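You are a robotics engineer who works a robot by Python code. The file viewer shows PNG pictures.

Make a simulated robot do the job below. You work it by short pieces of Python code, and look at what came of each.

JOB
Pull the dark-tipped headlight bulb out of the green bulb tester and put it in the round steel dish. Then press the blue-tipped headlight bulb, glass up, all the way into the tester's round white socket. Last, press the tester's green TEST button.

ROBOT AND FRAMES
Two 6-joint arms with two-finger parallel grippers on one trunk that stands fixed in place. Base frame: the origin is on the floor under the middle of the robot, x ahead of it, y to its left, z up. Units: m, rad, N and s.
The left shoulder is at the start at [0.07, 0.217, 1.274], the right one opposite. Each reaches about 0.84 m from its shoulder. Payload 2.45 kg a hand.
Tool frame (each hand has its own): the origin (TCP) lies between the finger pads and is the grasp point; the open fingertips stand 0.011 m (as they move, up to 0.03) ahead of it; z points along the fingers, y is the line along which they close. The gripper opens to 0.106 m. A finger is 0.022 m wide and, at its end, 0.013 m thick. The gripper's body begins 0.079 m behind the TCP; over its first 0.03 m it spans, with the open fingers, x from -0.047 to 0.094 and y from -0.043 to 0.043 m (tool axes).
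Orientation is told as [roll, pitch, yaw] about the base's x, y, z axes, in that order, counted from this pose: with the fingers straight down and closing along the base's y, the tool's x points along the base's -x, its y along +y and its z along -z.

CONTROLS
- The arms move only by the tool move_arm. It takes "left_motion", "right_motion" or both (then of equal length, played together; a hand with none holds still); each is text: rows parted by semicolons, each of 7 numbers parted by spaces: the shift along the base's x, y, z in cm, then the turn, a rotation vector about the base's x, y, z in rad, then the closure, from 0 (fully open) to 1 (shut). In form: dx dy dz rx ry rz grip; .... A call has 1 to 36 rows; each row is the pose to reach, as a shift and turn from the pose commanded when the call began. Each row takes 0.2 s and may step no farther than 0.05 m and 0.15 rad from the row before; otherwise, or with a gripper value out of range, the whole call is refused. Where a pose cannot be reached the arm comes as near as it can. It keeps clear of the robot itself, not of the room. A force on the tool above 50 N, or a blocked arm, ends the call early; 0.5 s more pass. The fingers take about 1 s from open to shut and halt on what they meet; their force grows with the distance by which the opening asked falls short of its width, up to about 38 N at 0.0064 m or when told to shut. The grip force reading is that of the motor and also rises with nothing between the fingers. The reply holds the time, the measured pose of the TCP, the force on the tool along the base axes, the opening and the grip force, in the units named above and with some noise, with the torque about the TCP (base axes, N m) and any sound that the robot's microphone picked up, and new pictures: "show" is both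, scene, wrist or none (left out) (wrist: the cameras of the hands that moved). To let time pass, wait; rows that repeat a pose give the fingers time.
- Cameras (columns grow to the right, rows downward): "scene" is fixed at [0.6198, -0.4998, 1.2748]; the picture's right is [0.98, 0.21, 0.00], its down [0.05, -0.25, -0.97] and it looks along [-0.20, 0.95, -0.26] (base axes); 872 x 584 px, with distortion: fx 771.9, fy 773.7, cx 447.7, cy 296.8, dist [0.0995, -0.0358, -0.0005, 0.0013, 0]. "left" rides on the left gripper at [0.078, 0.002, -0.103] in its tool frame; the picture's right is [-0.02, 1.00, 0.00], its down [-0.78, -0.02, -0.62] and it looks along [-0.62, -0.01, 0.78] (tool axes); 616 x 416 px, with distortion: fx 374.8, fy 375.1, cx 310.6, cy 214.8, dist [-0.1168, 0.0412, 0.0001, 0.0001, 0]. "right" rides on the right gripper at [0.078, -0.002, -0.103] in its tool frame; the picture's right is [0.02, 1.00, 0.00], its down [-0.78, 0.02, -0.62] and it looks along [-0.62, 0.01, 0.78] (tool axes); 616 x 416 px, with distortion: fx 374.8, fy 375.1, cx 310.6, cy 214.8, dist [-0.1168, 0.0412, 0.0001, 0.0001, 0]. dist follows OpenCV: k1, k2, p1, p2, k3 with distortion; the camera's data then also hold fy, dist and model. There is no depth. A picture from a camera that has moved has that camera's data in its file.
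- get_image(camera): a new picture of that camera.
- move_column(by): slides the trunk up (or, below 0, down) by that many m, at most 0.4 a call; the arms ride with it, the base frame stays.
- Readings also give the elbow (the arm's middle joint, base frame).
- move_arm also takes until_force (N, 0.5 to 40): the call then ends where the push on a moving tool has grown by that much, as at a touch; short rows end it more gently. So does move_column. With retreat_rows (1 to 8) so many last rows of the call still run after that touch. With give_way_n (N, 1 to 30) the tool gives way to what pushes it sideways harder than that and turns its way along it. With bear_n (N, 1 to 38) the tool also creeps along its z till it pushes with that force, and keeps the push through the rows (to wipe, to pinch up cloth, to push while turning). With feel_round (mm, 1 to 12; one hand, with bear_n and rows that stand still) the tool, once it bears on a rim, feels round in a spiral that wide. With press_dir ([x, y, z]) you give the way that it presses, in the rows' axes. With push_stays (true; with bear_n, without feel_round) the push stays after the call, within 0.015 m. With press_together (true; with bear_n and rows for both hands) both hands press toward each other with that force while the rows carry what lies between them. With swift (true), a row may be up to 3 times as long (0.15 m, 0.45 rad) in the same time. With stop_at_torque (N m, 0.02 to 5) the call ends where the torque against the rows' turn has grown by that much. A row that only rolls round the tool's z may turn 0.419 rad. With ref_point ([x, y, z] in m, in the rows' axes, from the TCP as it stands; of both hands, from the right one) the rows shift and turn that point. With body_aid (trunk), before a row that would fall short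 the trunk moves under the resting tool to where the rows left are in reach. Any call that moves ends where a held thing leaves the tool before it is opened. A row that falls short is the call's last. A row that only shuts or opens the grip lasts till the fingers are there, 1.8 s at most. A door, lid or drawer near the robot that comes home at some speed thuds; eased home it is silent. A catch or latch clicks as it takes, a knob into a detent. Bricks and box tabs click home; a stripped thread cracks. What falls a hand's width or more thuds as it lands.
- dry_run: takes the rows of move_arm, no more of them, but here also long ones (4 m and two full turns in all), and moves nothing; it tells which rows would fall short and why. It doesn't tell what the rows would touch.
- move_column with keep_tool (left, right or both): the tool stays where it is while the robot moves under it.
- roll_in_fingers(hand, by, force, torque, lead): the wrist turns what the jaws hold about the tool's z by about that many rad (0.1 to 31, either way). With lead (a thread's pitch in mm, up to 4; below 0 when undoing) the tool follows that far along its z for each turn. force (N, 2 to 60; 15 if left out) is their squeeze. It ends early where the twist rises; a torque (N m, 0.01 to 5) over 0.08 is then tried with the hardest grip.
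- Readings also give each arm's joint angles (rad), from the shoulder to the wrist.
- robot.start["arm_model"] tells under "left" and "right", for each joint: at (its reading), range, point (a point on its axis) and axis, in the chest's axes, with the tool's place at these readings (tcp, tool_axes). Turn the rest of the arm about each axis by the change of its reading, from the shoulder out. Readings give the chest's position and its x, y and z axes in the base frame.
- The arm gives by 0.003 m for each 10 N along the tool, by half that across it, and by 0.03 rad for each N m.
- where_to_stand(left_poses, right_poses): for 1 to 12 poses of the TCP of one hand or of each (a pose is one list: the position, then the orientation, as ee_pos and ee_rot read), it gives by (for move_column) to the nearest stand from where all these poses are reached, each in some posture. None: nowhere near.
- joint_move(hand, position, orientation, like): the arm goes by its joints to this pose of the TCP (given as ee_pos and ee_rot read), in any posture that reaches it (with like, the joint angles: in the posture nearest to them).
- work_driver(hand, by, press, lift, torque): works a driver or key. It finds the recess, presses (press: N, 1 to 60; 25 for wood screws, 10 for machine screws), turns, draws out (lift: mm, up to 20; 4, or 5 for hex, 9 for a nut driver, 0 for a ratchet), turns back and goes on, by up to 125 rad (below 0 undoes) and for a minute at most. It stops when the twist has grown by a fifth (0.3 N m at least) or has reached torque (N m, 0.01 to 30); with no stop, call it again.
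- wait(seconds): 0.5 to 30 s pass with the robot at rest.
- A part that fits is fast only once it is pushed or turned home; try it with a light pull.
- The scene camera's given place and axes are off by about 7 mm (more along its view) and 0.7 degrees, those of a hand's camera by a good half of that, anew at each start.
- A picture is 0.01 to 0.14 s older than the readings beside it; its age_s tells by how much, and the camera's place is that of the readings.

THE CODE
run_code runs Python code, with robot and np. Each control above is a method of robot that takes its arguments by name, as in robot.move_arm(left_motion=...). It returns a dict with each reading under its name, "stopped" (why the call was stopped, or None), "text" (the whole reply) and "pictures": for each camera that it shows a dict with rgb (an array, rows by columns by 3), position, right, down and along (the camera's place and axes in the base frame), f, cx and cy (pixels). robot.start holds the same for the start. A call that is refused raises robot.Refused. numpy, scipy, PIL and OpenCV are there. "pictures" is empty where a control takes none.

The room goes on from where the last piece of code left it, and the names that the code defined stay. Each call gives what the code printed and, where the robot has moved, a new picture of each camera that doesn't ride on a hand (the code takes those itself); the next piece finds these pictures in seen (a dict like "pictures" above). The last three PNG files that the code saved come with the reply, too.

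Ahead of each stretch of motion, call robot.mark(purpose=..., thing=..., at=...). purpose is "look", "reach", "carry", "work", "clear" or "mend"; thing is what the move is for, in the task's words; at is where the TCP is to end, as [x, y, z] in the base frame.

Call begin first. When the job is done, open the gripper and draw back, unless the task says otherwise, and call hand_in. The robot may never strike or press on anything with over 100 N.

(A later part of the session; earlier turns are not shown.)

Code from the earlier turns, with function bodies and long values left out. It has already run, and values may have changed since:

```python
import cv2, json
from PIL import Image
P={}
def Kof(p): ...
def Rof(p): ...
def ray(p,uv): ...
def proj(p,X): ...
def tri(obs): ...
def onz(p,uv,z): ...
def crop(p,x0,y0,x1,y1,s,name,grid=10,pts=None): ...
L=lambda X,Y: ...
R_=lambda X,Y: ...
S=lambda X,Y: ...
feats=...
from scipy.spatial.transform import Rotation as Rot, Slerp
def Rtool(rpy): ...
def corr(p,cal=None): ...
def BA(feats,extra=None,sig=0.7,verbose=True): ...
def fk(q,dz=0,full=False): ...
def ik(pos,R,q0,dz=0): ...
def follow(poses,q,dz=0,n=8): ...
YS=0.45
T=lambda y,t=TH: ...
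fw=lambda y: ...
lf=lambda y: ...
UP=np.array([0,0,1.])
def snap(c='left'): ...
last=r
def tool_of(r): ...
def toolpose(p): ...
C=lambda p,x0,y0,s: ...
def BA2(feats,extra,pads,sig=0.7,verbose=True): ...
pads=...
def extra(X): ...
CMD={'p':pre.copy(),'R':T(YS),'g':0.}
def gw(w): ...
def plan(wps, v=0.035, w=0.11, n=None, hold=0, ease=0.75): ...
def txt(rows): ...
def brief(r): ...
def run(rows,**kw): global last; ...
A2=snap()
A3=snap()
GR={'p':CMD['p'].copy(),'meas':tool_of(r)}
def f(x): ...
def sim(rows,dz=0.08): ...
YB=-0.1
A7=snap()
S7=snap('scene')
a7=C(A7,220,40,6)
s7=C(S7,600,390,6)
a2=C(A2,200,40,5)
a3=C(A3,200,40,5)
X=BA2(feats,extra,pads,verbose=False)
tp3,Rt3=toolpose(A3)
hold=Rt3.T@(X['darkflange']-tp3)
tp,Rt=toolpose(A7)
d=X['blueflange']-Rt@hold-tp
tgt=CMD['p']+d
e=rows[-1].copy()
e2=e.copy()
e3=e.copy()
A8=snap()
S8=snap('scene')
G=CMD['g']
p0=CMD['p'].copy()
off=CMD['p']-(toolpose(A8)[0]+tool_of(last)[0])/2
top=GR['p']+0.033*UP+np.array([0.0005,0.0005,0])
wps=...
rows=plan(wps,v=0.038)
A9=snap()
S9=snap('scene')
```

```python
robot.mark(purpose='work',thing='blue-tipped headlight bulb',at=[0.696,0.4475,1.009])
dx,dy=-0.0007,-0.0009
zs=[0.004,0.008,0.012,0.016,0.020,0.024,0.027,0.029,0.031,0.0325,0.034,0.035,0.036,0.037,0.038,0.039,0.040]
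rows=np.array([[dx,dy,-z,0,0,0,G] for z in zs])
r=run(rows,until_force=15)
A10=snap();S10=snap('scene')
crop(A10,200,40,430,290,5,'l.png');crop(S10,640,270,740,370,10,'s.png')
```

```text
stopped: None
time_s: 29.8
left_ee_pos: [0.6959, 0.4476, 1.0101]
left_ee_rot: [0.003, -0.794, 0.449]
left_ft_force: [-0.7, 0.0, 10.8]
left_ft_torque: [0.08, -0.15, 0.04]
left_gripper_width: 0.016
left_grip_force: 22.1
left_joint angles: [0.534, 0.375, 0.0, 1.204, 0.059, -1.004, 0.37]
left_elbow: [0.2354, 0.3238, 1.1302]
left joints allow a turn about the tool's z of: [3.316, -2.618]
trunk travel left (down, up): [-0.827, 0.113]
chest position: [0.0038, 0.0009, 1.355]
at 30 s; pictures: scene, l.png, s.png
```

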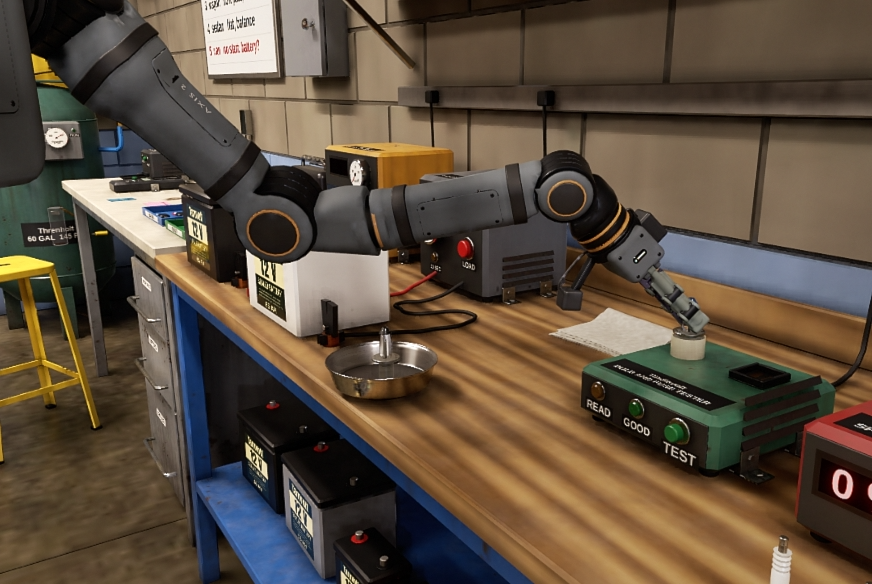

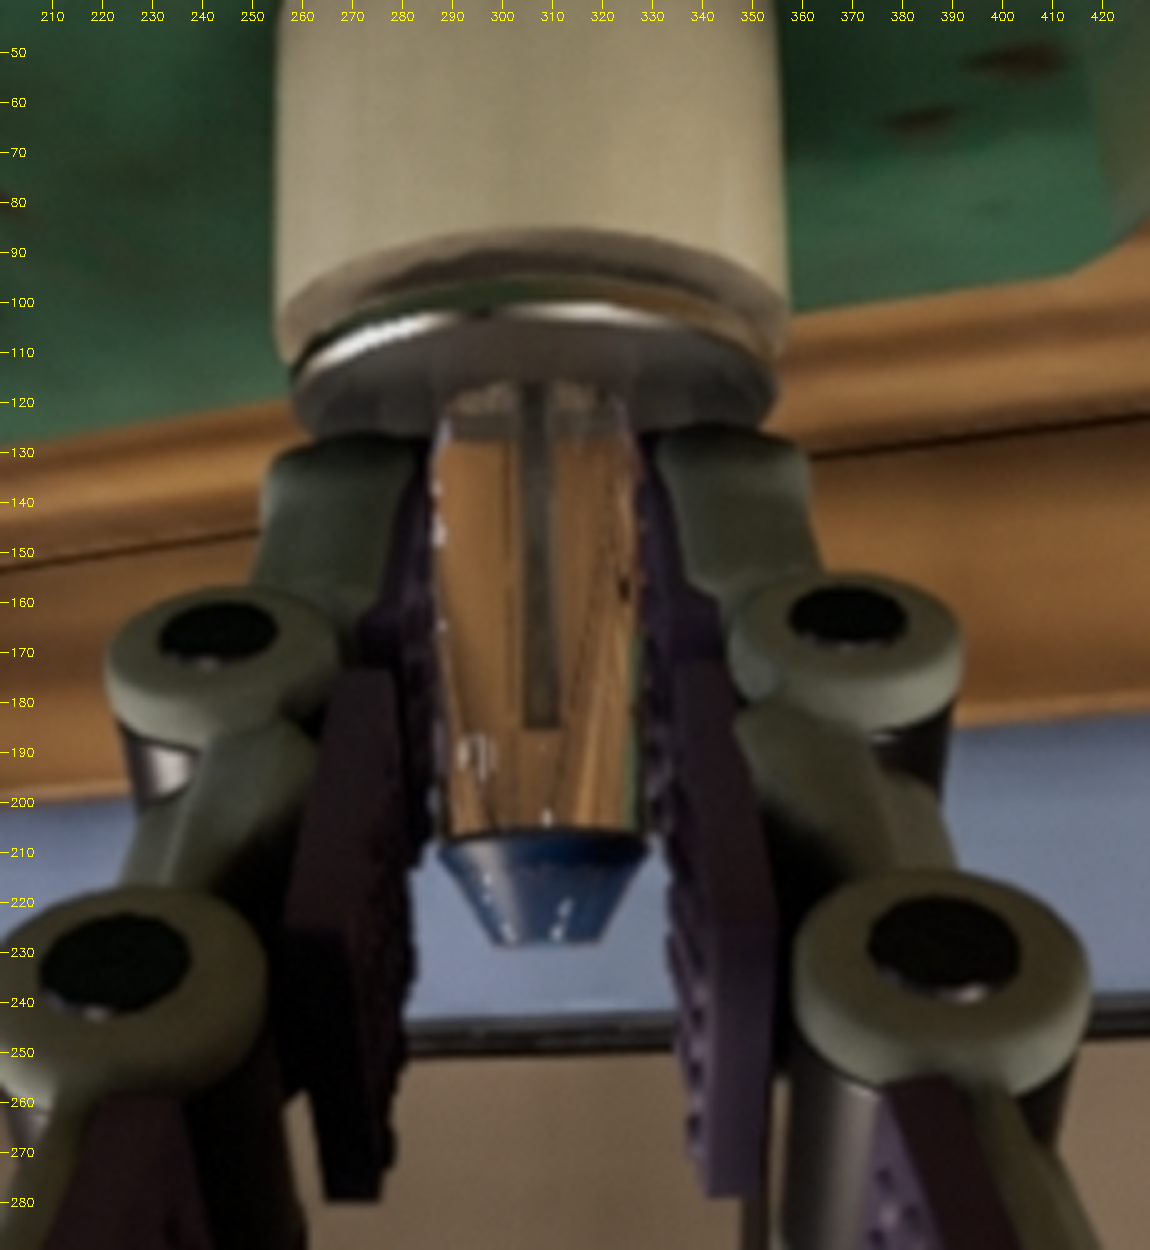

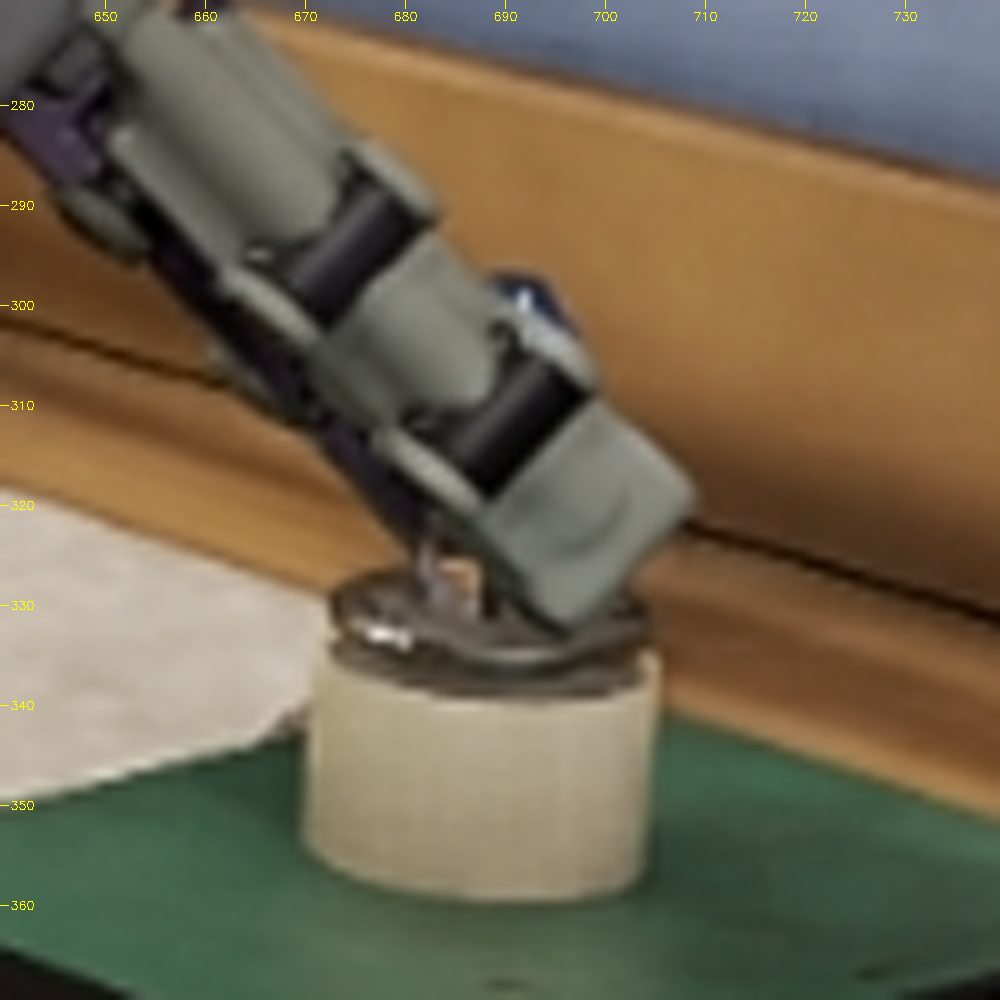

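```python
rows=np.array([[0,0,-z,0,0,0,G] for z in [0.0015,0.003,0.0045]])
r=run(rows)
A11=snap();S11=snap('scene')
def prof(A):
    return A['rgb'][70:125,300:312].astype(float).mean(axis=(1,2))
a=[cv2.resize(A['rgb'][70:135,250:365],None,fx=6,fy=6,interpolation=cv2.INTER_CUBIC) for A in (A3,A10,A11)]
Image.fromarray(np.vstack(a)).save('l.png')
```

```text
stopped: None
time_s: 30.7
left_ee_pos: [0.6958, 0.4473, 1.0099]
left_ee_rot: [0.005, -0.803, 0.448]
left_ft_force: [-1.2, 1.5, 17.6]
left_ft_torque: [0.11, -0.06, 0.03]
left_gripper_width: 0.016
left_grip_force: 22.3
left_joint angles: [0.534, 0.374, 0.0, 1.194, 0.054, -0.99, 0.372]
left_elbow: [0.2365, 0.3229, 1.1303]
left joints allow a turn about the tool's z of: [3.316, -2.618]
trunk travel left (down, up): [-0.827, 0.113]
chest position: [0.0002, -0.0004, 1.3544]
at 31 s; pictures: scene, l.png
```

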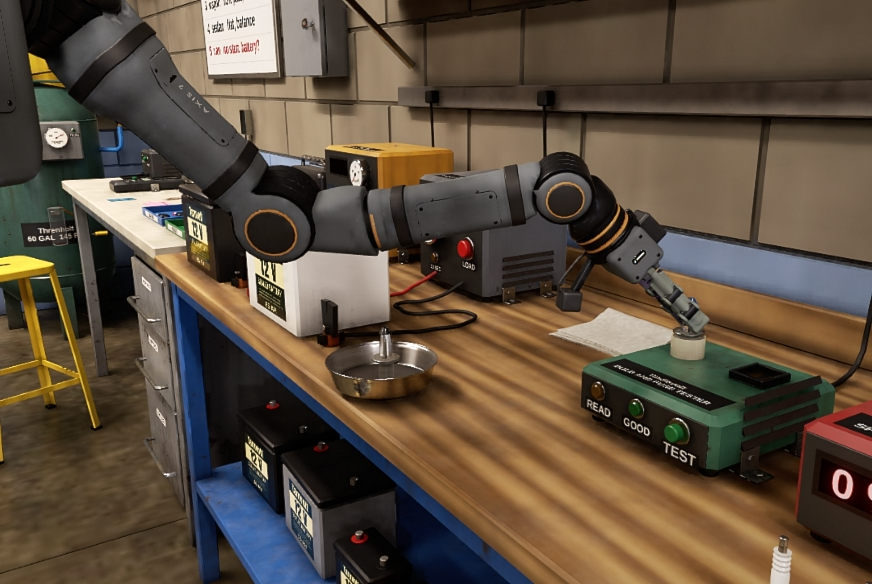

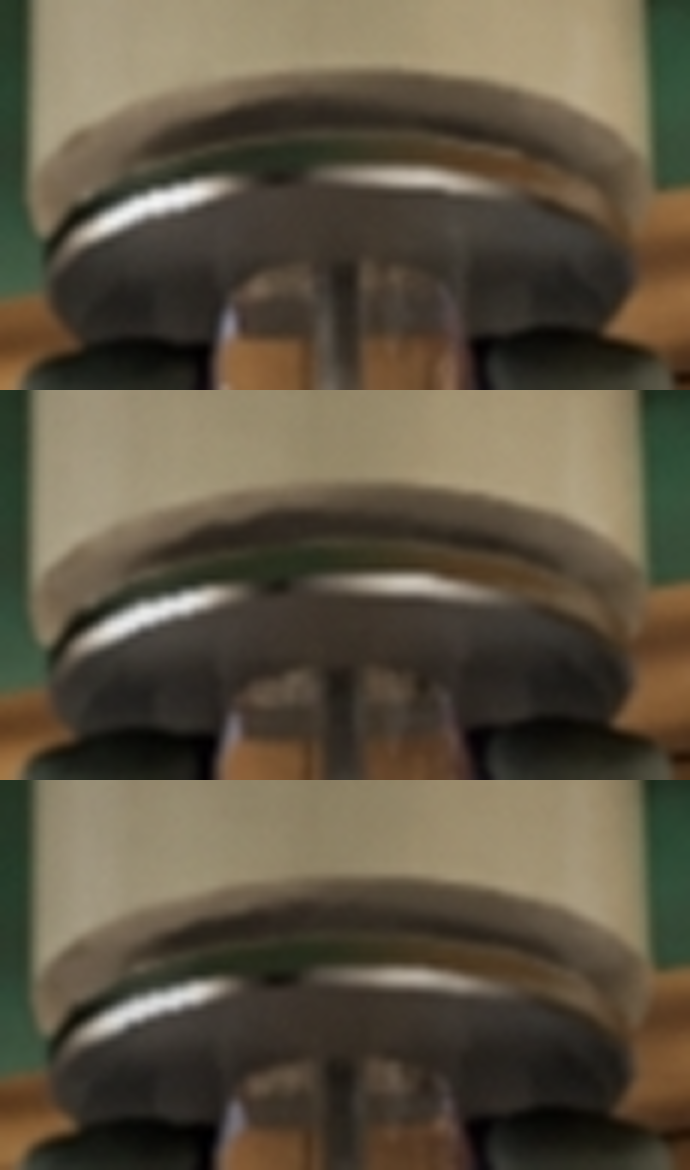

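```python
rows=np.array([[0,0,z,0,0,0,G] for z in [0.005,0.009,0.0115,0.0125,0.0125]])
r=run(rows)
A12=snap();S12=snap('scene')
a=[cv2.resize(A['rgb'][70:135,250:365],None,fx=6,fy=6,interpolation=cv2.INTER_CUBIC) for A in (A3,A11,A12)]
Image.fromarray(np.vstack(a)).save('l.png')
```

```text
stopped: None
time_s: 31.8
left_ee_pos: [0.6961, 0.4478, 1.0104]
left_ee_rot: [0.003, -0.786, 0.447]
left_ft_force: [-0.4, 0.5, 1.1]
left_ft_torque: [-0.03, -0.01, -0.02]
left_gripper_width: 0.016
left_grip_force: 21.8
left_joint angles: [0.534, 0.377, 0.0, 1.213, 0.063, -1.021, 0.368]
left_elbow: [0.2319, 0.3279, 1.1331]
left joints allow a turn about the tool's z of: [3.316, -2.618]
trunk travel left (down, up): [-0.827, 0.113]
chest position: [0.0055, 0.0023, 1.3542]
at 32 s; pictures: scene, l.png
```

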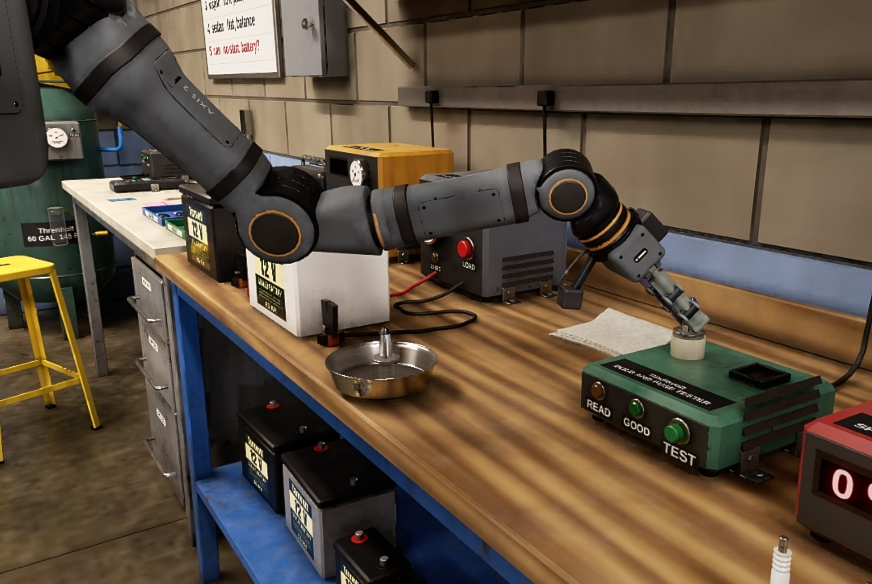

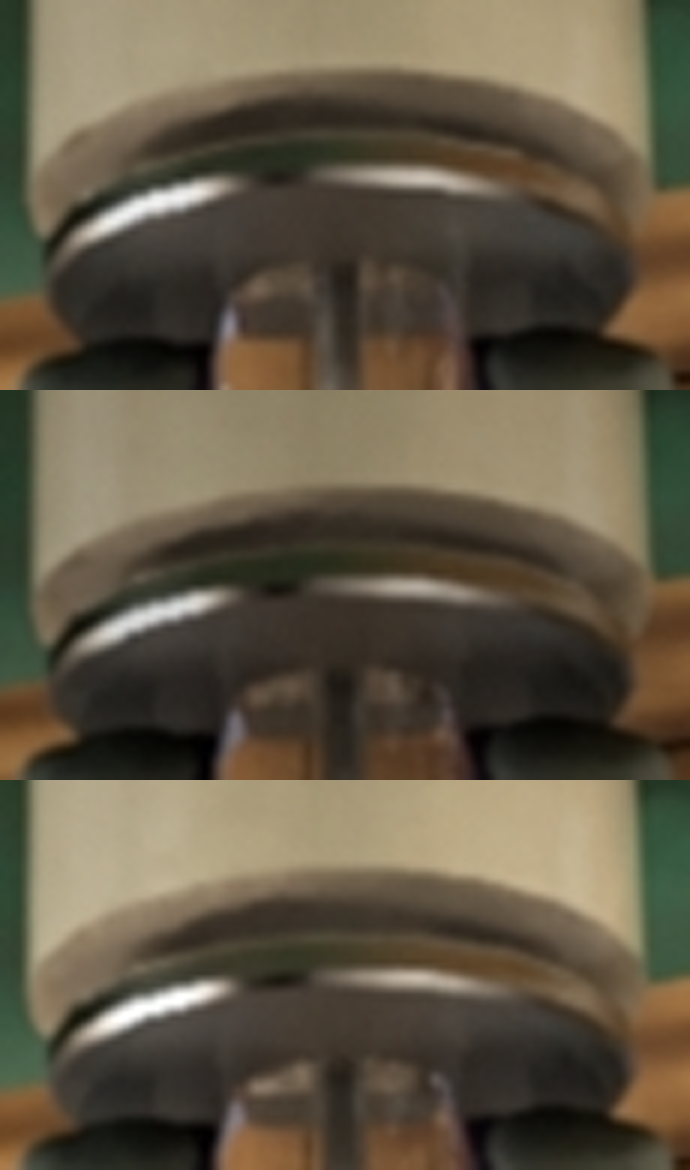

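```python
rows=np.array([[0,0,z,0,0,0,G] for z in [0.001,0.002,0.002,0.002]])
r=run(rows)
A13=snap();S13=snap('scene')
a=[cv2.resize(A['rgb'][70:135,250:365],None,fx=6,fy=6,interpolation=cv2.INTER_CUBIC) for A in (A3,A12,A13)]
Image.fromarray(np.vstack(a)).save('l.png')
a=[cv2.resize(A['rgb'][370:470,575:715],None,fx=4,fy=4,interpolation=cv2.INTER_CUBIC) for A in (P['scene'],S9,S13)]
Image.fromarray(np.vstack(a)).save('s.png')
```

```text
stopped: None
time_s: 32.7
left_ee_pos: [0.6964, 0.4476, 1.0118]
left_ee_rot: [0.003, -0.784, 0.449]
left_ft_force: [-0.3, 0.0, 0.0]
left_mean force: [0.32, -0.13, -0.35]
left_ft_torque: [0.03, -0.02, -0.02]
left_gripper_width: 0.016
left_grip_force: 22.6
left_joint angles: [0.536, 0.379, 0.0, 1.218, 0.066, -1.03, 0.368]
left_elbow: [0.2361, 0.3299, 1.1308]
left joints allow a turn about the tool's z of: [3.316, -2.618]
trunk travel left (down, up): [-0.827, 0.113]
chest position: [0.0057, 0.0022, 1.3543]
at 33 s; pictures: scene, l.png, s.png
```

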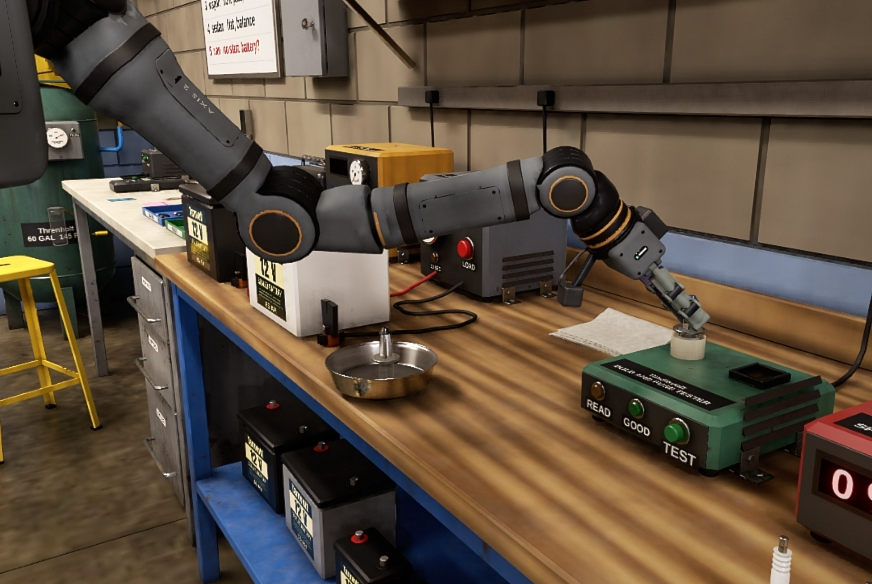

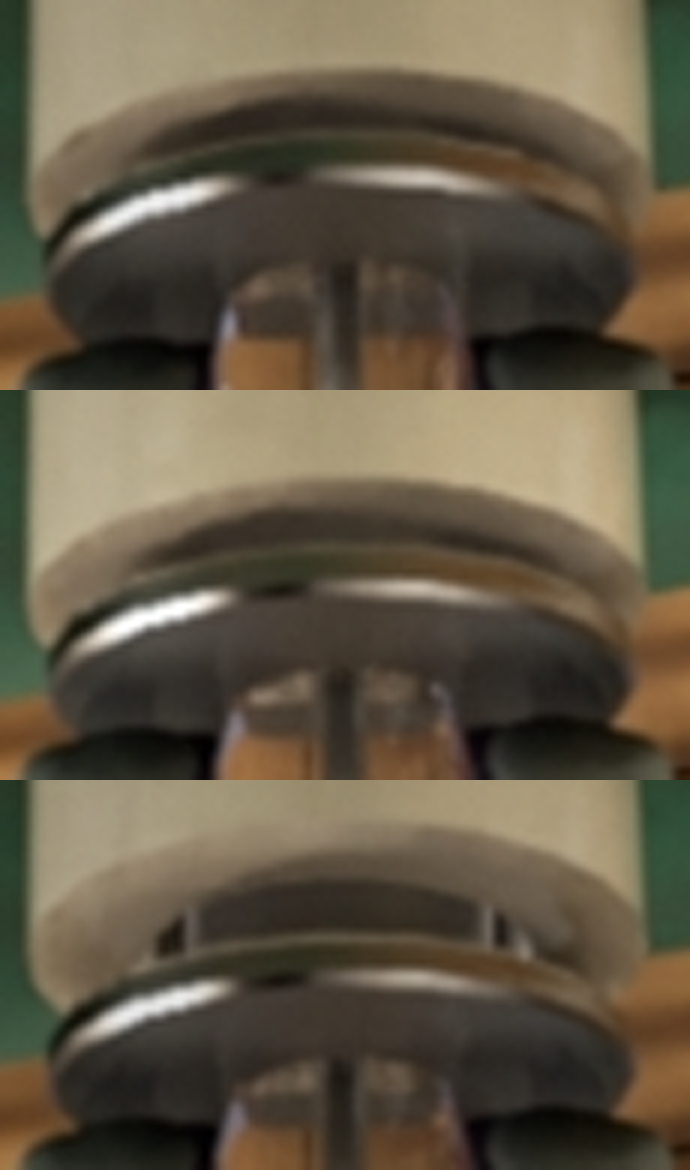

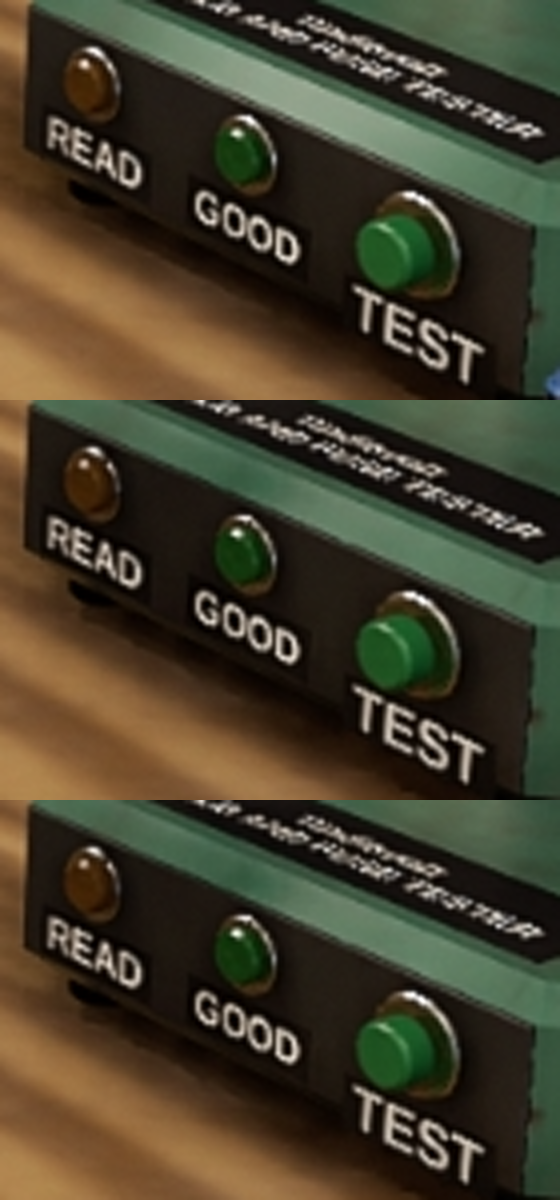

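```python
robot.mark(purpose='work',thing='blue-tipped headlight bulb',at=[0.696,0.4475,1.009])
print(CMD['p'])
rows=np.array([[0,0,-z,0,0,0,G] for z in [0.003,0.007,0.011,0.015,0.018,0.020,0.020]])
r=run(rows,until_force=32)
A14=snap();S14=snap('scene')
a=[cv2.resize(A['rgb'][70:135,250:365],None,fx=6,fy=6,interpolation=cv2.INTER_CUBIC) for A in (A3,A11,A14)]
Image.fromarray(np.vstack(a)).save('l.png')
```

```text
[0.6969 0.4477 1.014 ]
stopped: None
time_s: 34.3
left_ee_pos: [0.6958, 0.4459, 1.0095]
left_ee_rot: [0.006, -0.813, 0.447]
left_ft_force: [-1.4, 2.1, 24.8]
left_ft_torque: [0.21, -0.16, 0.04]
left_gripper_width: 0.016
left_grip_force: 22.4
left_joint angles: [0.531, 0.372, 0.0, 1.19, 0.047, -0.974, 0.375]
left_elbow: [0.2373, 0.3272, 1.1288]
left joints allow a turn about the tool's z of: [3.316, -2.618]
trunk travel left (down, up): [-0.827, 0.113]
chest position: [-0.0007, -0.001, 1.3541]
at 34 s; pictures: scene, l.png
```

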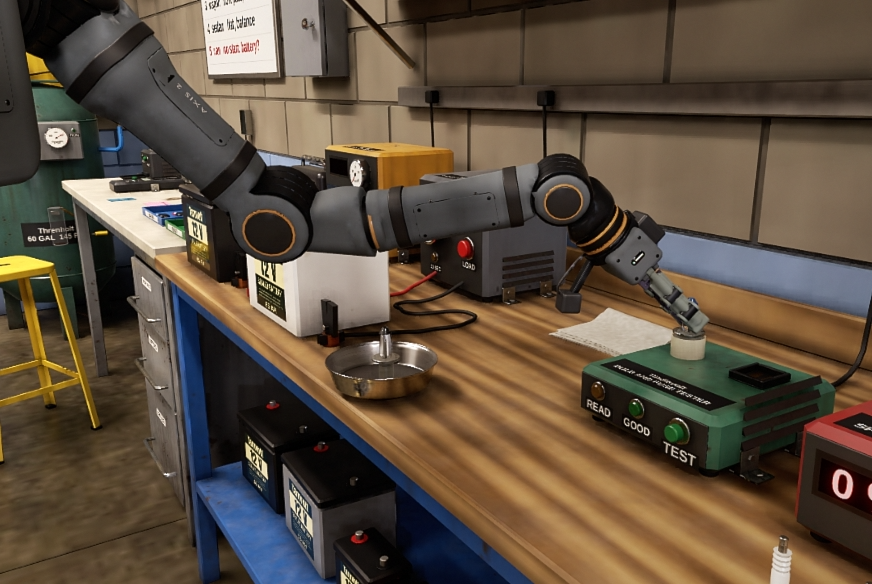

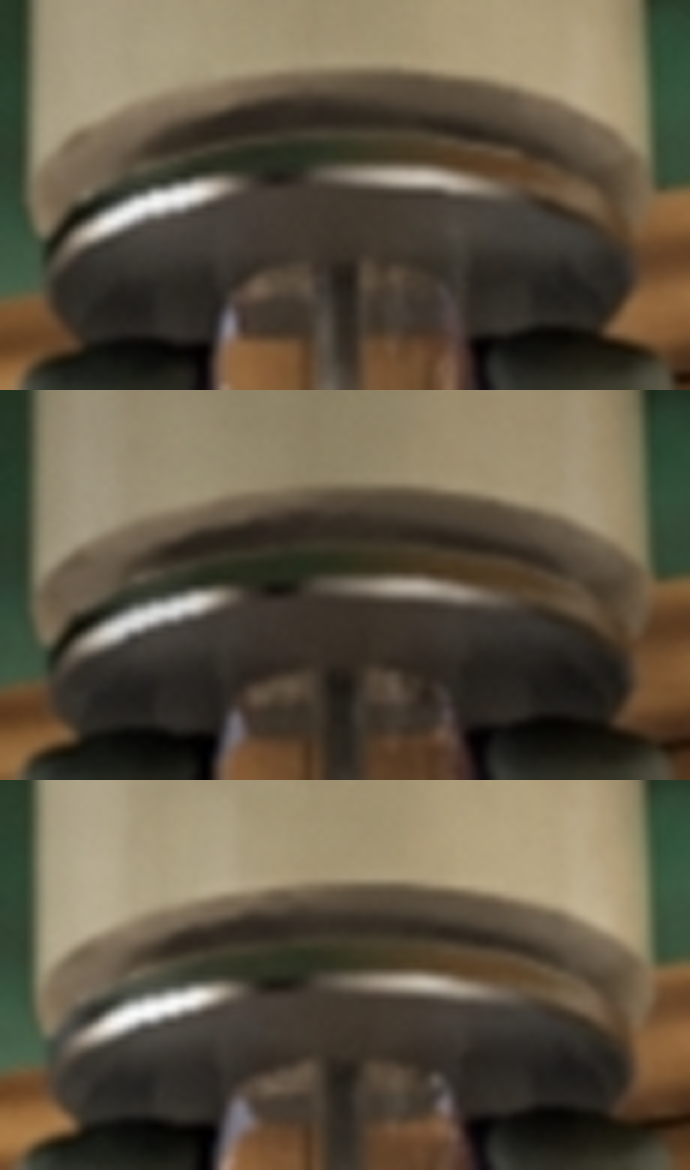

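```python
rows=np.array([[0,0,z,0,0,0,G] for z in [0.006,0.012,0.016,0.0175,0.0175,0.0175]])
r=run(rows)
A15=snap();S15=snap('scene')
a=[cv2.resize(A['rgb'][70:135,250:365],None,fx=6,fy=6,interpolation=cv2.INTER_CUBIC) for A in (A3,A12,A15)]
Image.fromarray(np.vstack(a)).save('l.png')
```

```text
stopped: None
time_s: 35.6
left_ee_pos: [0.6958, 0.4477, 1.0112]
left_ee_rot: [0.002, -0.783, 0.448]
left_ft_force: [0.1, 0.8, -0.8]
left_mean force: [-0.06, -0.01, 0.21]
left_ft_torque: [0.0, 0.01, 0.0]
left_gripper_width: 0.016
left_grip_force: 22.5
left_joint angles: [0.534, 0.379, 0.0, 1.213, 0.065, -1.023, 0.368]
left_elbow: [0.2357, 0.3272, 1.1316]
left joints allow a turn about the tool's z of: [3.316, -2.618]
trunk travel left (down, up): [-0.827, 0.113]
chest position: [0.0057, 0.0022, 1.3538]
at 36 s; pictures: scene, l.png
```

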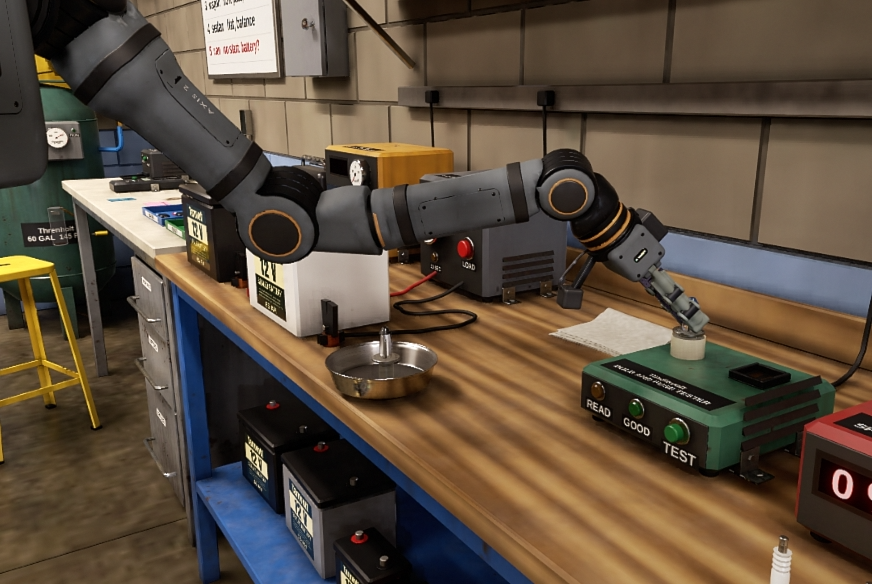

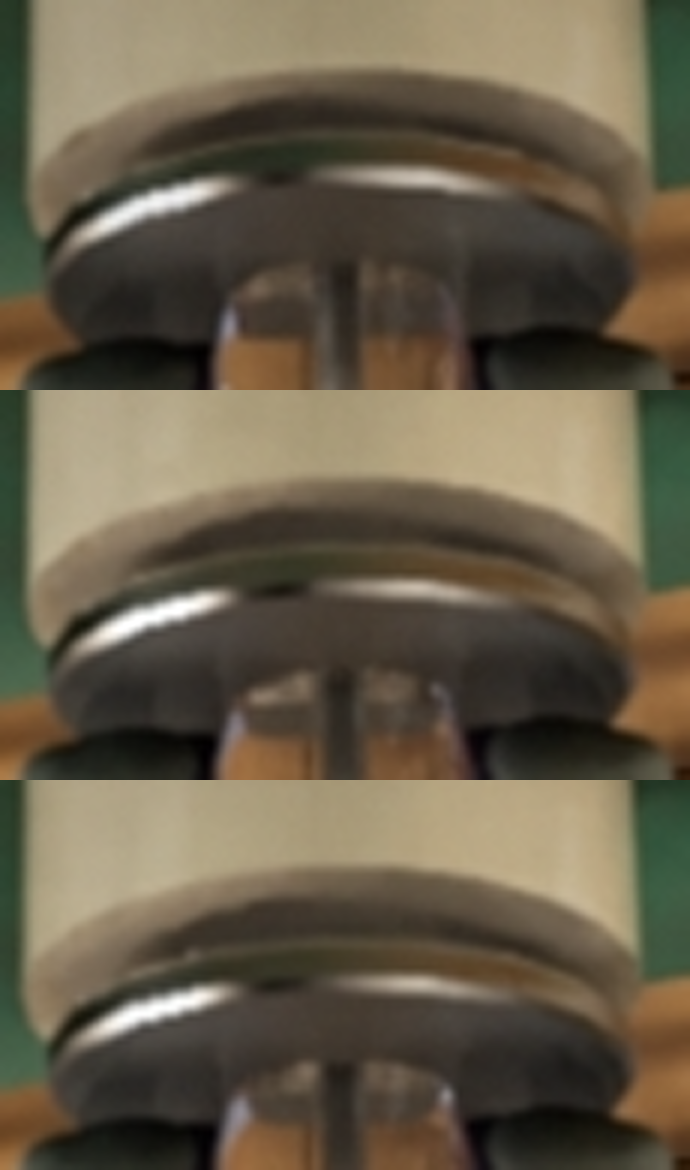

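```python
GL=gw(0.022)
rows=np.array([[0,0,-0.002,0,0,0,G],[0,0,-0.004,0,0,0,GL],[0,0,-0.006,0,0,0,GL],[0,0,-0.009,0,0,0,GL],[0,0,-0.012,0,0,0,GL]])
r=run(rows,until_force=22)
A16=snap();S16=snap('scene')
crop(A16,200,40,430,290,5,'l.png')
```

```text
stopped: None
time_s: 37.0
left_ee_pos: [0.6953, 0.4469, 1.0094]
left_ee_rot: [0.003, -0.801, 0.449]
left_ft_force: [-0.7, 1.1, 15.0]
left_ft_torque: [0.15, -0.15, 0.01]
left_gripper_width: 0.0214
left_grip_force: 0.0
left_joint angles: [0.534, 0.374, 0.0, 1.194, 0.054, -0.99, 0.372]
left_elbow: [0.2376, 0.326, 1.1345]
left joints allow a turn about the tool's z of: [3.316, -2.618]
trunk travel left (down, up): [-0.827, 0.113]
chest position: [0.001, 0.0001, 1.3544]
at 37 s; pictures: scene, l.png
```

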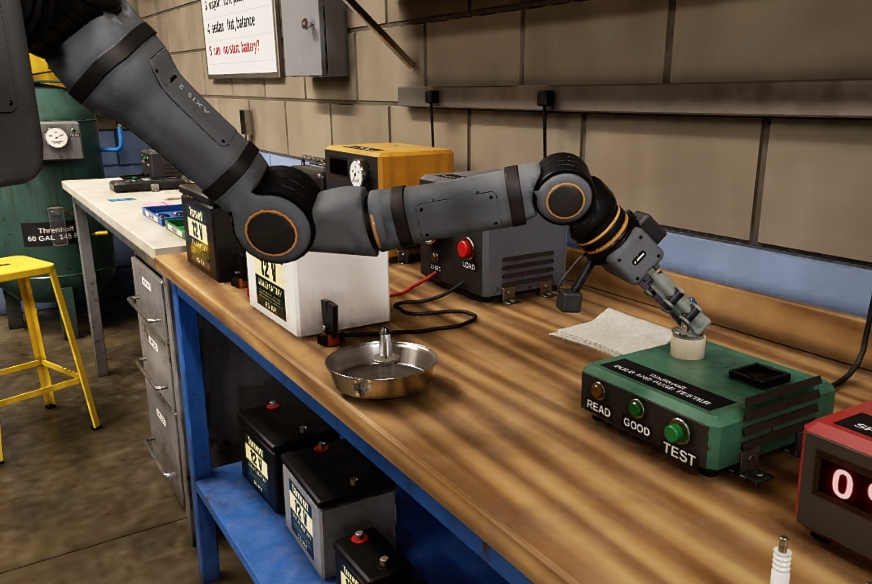

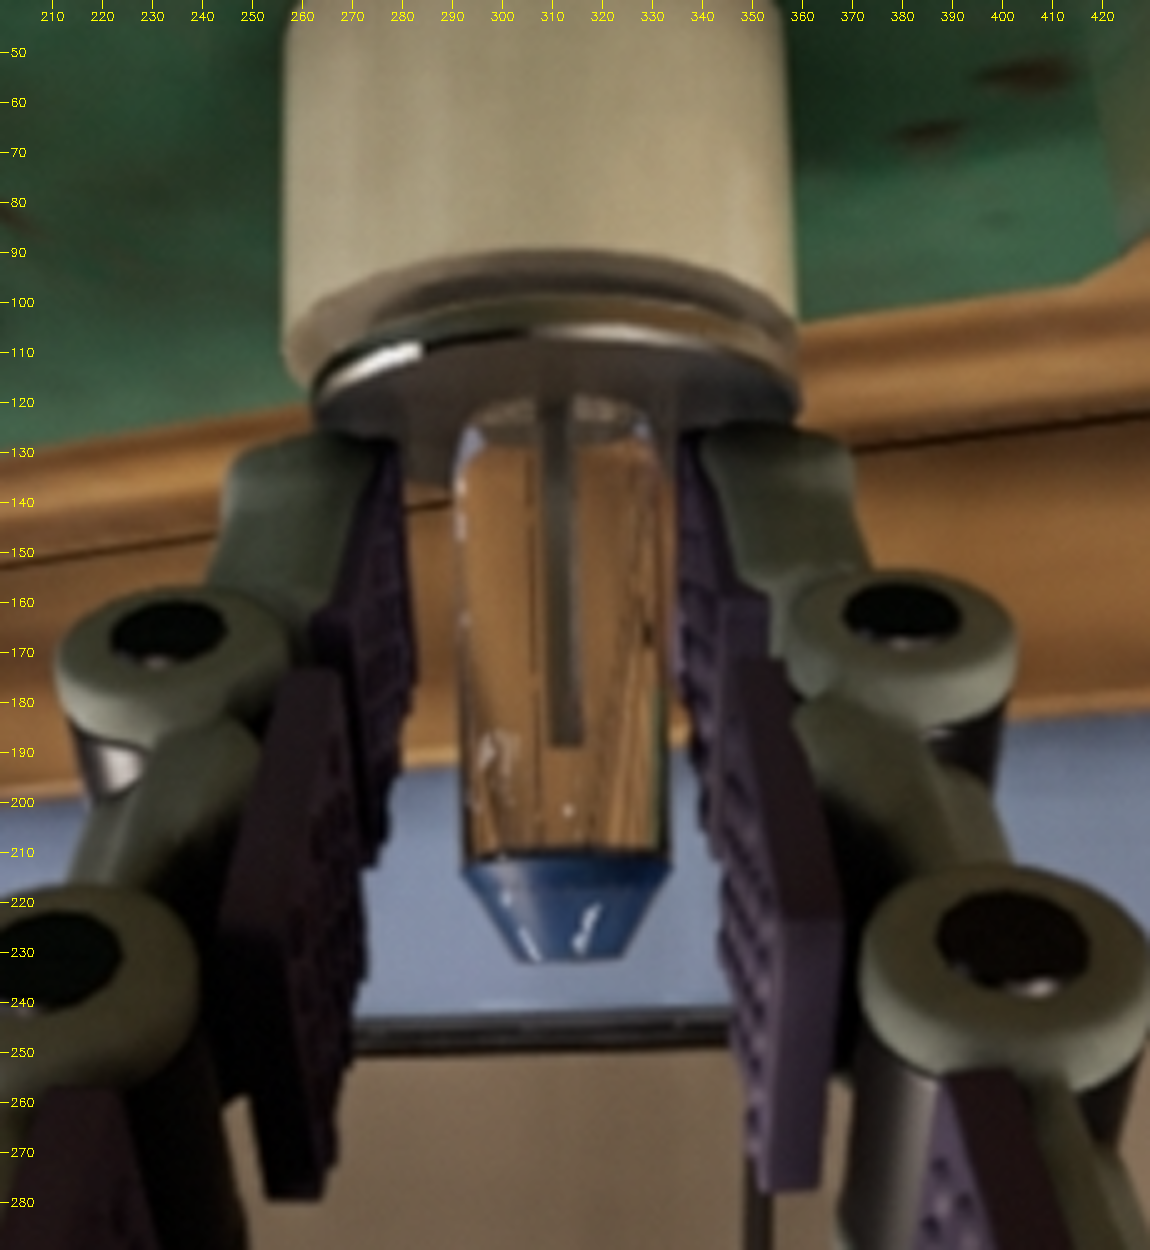

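```python
btn=X['btn'].copy();YP=0.788
p0=CMD['p'].copy();print(p0)
for YT in [0.788,0.68,0.58]:
    press=btn-0.029*fw(YT)+0.0134*UP+np.array([0.001,0.0003,0.0005])
    prep=press-0.022*fw(YP)
    GO=gw(0.036)
    Gs=CMD['g']
    p1=p0+0.016*UP
    first=np.array([[0,0,0.008,0,0,0,GL],[0,0,0.016,0,0,0,GL]])
    CMD['p']=p1
    wps=[(p1+0.012*UP-0.012*fw(YS),T(YS),GO),(p1+0.026*UP-0.05*fw(YS),T(YS),GO),(np.array([0.628,0.33,1.02]),T((YS+YT)/2),0.9),(np.array([0.632,0.258,0.978]),T(YT),1.0),(prep,T(YT),1.0)]
    rows=plan(wps,v=0.036);rows[:,2]+=0.016;CMD['p']=p0
    rows=np.vstack([first,rows])
    ext=np.vstack([rows,rows[-1]+np.r_[0.03*fw(YP),0,0,0,0],rows[-1]+np.r_[-0.015*fw(YP)+0.03*UP,0,0,0,0]])
    print(YT,len(rows),robot.dry_run(left_motion=txt(ext))['text'])
sim(rows)
```

```text
[0.6969 0.4477 0.9995]
0.788 14 left hand would fall short: row 12, 13, 14, 16 (row 12: the arm would meet the robot's body; short by 0.018 m and 0.0 rad; the last pose is in reach with the trunk moved by -0.35 m; with body_aid the robot looks for a place from which the rows are in reach)
0.68 14 left hand would fall short: row 12, 13, 14, 16 (row 12: the arm would meet the robot's body; short by 0.005 m and 0.0 rad; the last pose is in reach with the trunk moved by -0.3 m; with body_aid the robot looks for a place from which the rows are in reach)
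0.58 13 left hand would fall short: row 15 (row 15: the arm would meet the robot's body; short by 0.016 m and 0.0 rad; the last pose is in reach with the trunk moved by 0.1 m; with body_aid the robot looks for a place from which the rows are in reach)
[ 0.55  0.37  0.    1.17  0.06 -1.    0.36] 0.0 elb [0.24 0.32 1.13] wr [0.56 0.38 1.16] tcp [0.697 0.448 1.007]
[ 0.56  0.38  0.    1.18  0.07 -1.02  0.36] 0.0 elb [0.24 0.33 1.13] wr [0.56 0.38 1.17] tcp [0.697 0.448 1.015]
[ 0.53  0.39  0.    1.26  0.08 -1.06  0.37] 0.0 elb [0.23 0.33 1.13] wr [0.55 0.38 1.18] tcp [0.689 0.444 1.025]
[ 0.46  0.41  0.    1.4   0.09 -1.13  0.4 ] 0.0 elb [0.22 0.34 1.12] wr [0.53 0.37 1.19] tcp [0.67  0.436 1.036]
[ 0.38  0.42  0.    1.53  0.09 -1.2   0.44] 0.0 elb [0.2  0.34 1.11] wr [0.51 0.35 1.19] tcp [0.649 0.421 1.041]
[ 0.34  0.35  0.    1.61  0.   -1.24  0.47] 0.0 elb [0.19 0.32 1.1 ] wr [0.5  0.33 1.19] tcp [0.638 0.394 1.037]
[ 0.31  0.24  0.    1.65 -0.12 -1.26  0.5 ] 0.0 elb [0.19 0.29 1.09] wr [0.5  0.29 1.18] tcp [0.631 0.361 1.029]
[ 0.3   0.12  0.    1.66 -0.25 -1.26  0.51] 0.0 elb [0.18 0.25 1.08] wr [0.49 0.25 1.17] tcp [0.628 0.33  1.02 ]
[ 0.29  0.01  0.    1.63 -0.39 -1.24  0.54] 0.0 elb [0.18 0.22 1.08] wr [0.5  0.22 1.16] tcp [0.629 0.3   1.008]
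[ 0.29 -0.09  0.    1.57 -0.51 -1.2   0.59] 0.0 elb [0.18 0.19 1.08] wr [0.5  0.19 1.14] tcp [0.63  0.272 0.991]
[ 0.3  -0.14  0.    1.5  -0.58 -1.14  0.64] 0.0 elb [0.18 0.18 1.08] wr [0.5  0.17 1.12] tcp [0.633 0.253 0.971]
[ 0.31 -0.15  0.    1.42 -0.62 -1.09  0.68] 0.0 elb [0.19 0.17 1.08] wr [0.51 0.16 1.1 ] tcp [0.639 0.244 0.951]
[ 0.32 -0.15  0.    1.36 -0.63 -1.05  0.72] 0.0 elb [0.19 0.17 1.08] wr [0.51 0.16 1.09] tcp [0.642 0.241 0.938]
at 37 s; pictures: scene
```

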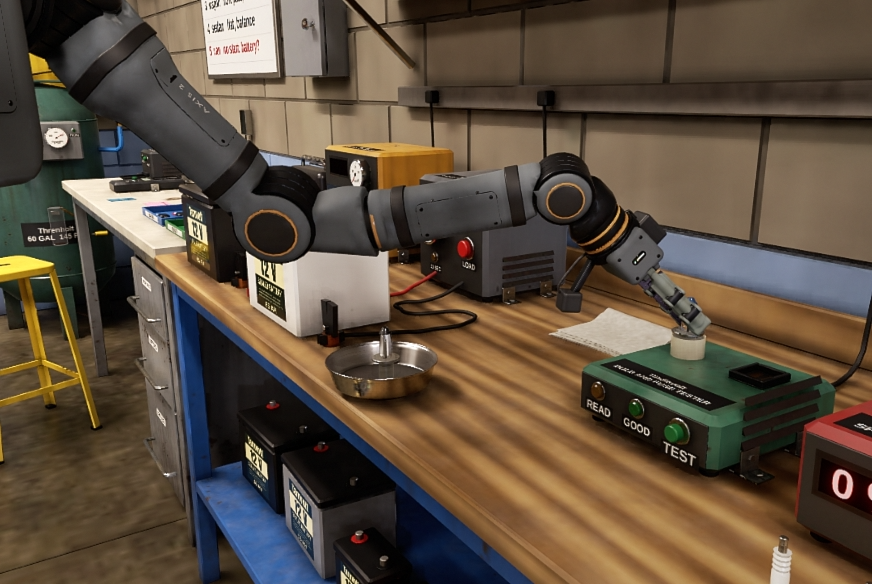

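```python
YT=0.55;TT=np.radians(38);RT=T(YT,TT)
edge=RT@np.array([-0.0105,0.003,0.0295])
press=btn-edge+np.array([0.001,0.0003,0.0005])
prep=press-0.02*fw(YP);print(press,prep)
CMD['p']=p1
wps=[(p1+0.012*UP-0.012*fw(YS),T(YS),GO),(p1+0.026*UP-0.05*fw(YS),T(YS),GO),(np.array([0.632,0.335,1.022]),T(0.5,np.radians(42)),0.9),(np.array([0.635,0.262,0.982]),RT,1.0),(prep,RT,1.0)]
rows=plan(wps,v=0.036);rows[:,2]+=0.016;CMD['p']=p0
rows=np.vstack([first,rows])
ext=np.vstack([rows,rows[-1]+np.r_[0.03*fw(YP),0,0,0,0],rows[-1],rows[-1]+np.r_[-0.03,0.01,0.05,0,0,0,0]])
print(len(rows),robot.dry_run(left_motion=txt(ext))['text'])
for rw in rows:
    Rr=Rot.from_rotvec(rw[3:6]).as_matrix()@CMD['R'];pp=p0+rw[:3]
    e=pp+Rr@[-0.011,0.013,0.03];lo=pp+Rr@[0.011,0.013,0.03]
    print(pp.round(3),round(rw[6],2),'front edge to panel',round((0.967-e[0]-e[1])*.707,3),'z',e[2].round(3),'low corner',round((0.967-lo[0]-lo[1])*.707,3),lo[2].round(3))
```

```text
[0.661  0.2557 0.9415] [0.6469 0.2415 0.9415]
13 every row is in reach
[0.697 0.448 1.007] 0.79 front edge to panel -0.157 z 0.994 low corner -0.143 0.979
[0.697 0.448 1.015] 0.79 front edge to panel -0.157 z 1.002 low corner -0.143 0.987
[0.689 0.444 1.025] 0.67 front edge to panel -0.149 z 1.012 low corner -0.134 0.996
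[0.67  0.436 1.036] 0.66 front edge to panel -0.13 z 1.022 low corner -0.115 1.007
[0.649 0.422 1.041] 0.66 front edge to panel -0.105 z 1.028 low corner -0.091 1.012
[0.64  0.395 1.037] 0.73 front edge to panel -0.08 z 1.024 low corner -0.065 1.008
[0.634 0.362 1.03 ] 0.83 front edge to panel -0.051 z 1.015 low corner -0.036 1.0
[0.632 0.331 1.021] 0.91 front edge to panel -0.028 z 1.006 low corner -0.012 0.991
[0.633 0.301 1.009] 0.96 front edge to panel -0.007 z 0.993 low corner 0.01 0.979
[0.634 0.274 0.993] 0.99 front edge to panel 0.012 z 0.976 low corner 0.029 0.962
[0.637 0.255 0.973] 1.0 front edge to panel 0.024 z 0.956 low corner 0.04 0.943
[0.643 0.246 0.954] 1.0 front edge to panel 0.026 z 0.937 low corner 0.043 0.923
[0.647 0.242 0.941] 1.0 front edge to panel 0.026 z 0.925 low corner 0.043 0.911
at 37 s; pictures: scene
```

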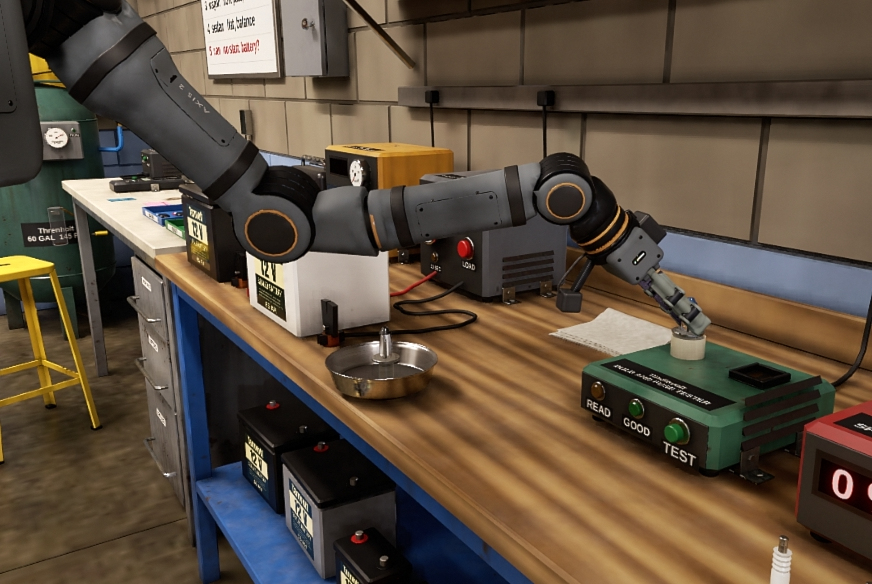

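```python
CMD['p']=p1
rows=plan([(p1+0.012*UP-0.01*fw(YS),T(YS),GO),(p1+0.022*UP-0.05*fw(YS),T(YS),GO)],n=4);rows[:,2]+=0.016;CMD['p']=p0
rows=np.vstack([first,rows]);print(rows)
robot.mark(purpose='clear',thing='blue-tipped headlight bulb',at=(p0+rows[-1,:3]).tolist())
r=run(rows)
A17=snap();S17=snap('scene')
crop(A17,200,20,400,220,6,'l.png')
a=[cv2.resize(A['rgb'][285:365,655:725],None,fx=9,fy=9,interpolation=cv2.INTER_CUBIC) for A in (P['scene'],S17)]
Image.fromarray(np.hstack(a)).save('s.png')
```

```text
[[ 0.      0.      0.008   0.      0.      0.      0.7925]
 [ 0.      0.      0.016   0.      0.      0.      0.7925]
 [-0.0063 -0.003   0.0257  0.     -0.      0.      0.6751]
 [-0.0184 -0.0089  0.0327  0.     -0.      0.      0.6604]
 [-0.0333 -0.0161  0.037   0.     -0.      0.      0.6604]
 [-0.045  -0.0217  0.038   0.     -0.      0.      0.6604]]
stopped: None
time_s: 38.9
left_ee_pos: [0.65, 0.4262, 1.0364]
left_ee_rot: [0.0, -0.783, 0.451]
left_ft_force: [0.1, -0.4, 0.2]
left_ft_torque: [-0.02, 0.0, 0.03]
left_gripper_width: 0.0354
left_grip_force: 0.1
left_joint angles: [0.368, 0.428, 0.0, 1.534, 0.093, -1.187, 0.443]
left_elbow: [0.1939, 0.3393, 1.1121]
left joints allow a turn about the tool's z of: [3.316, -2.443]
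trunk travel left (down, up): [-0.827, 0.113]
chest position: [0.0045, 0.002, 1.3535]
at 39 s; pictures: scene, l.png, s.png
```

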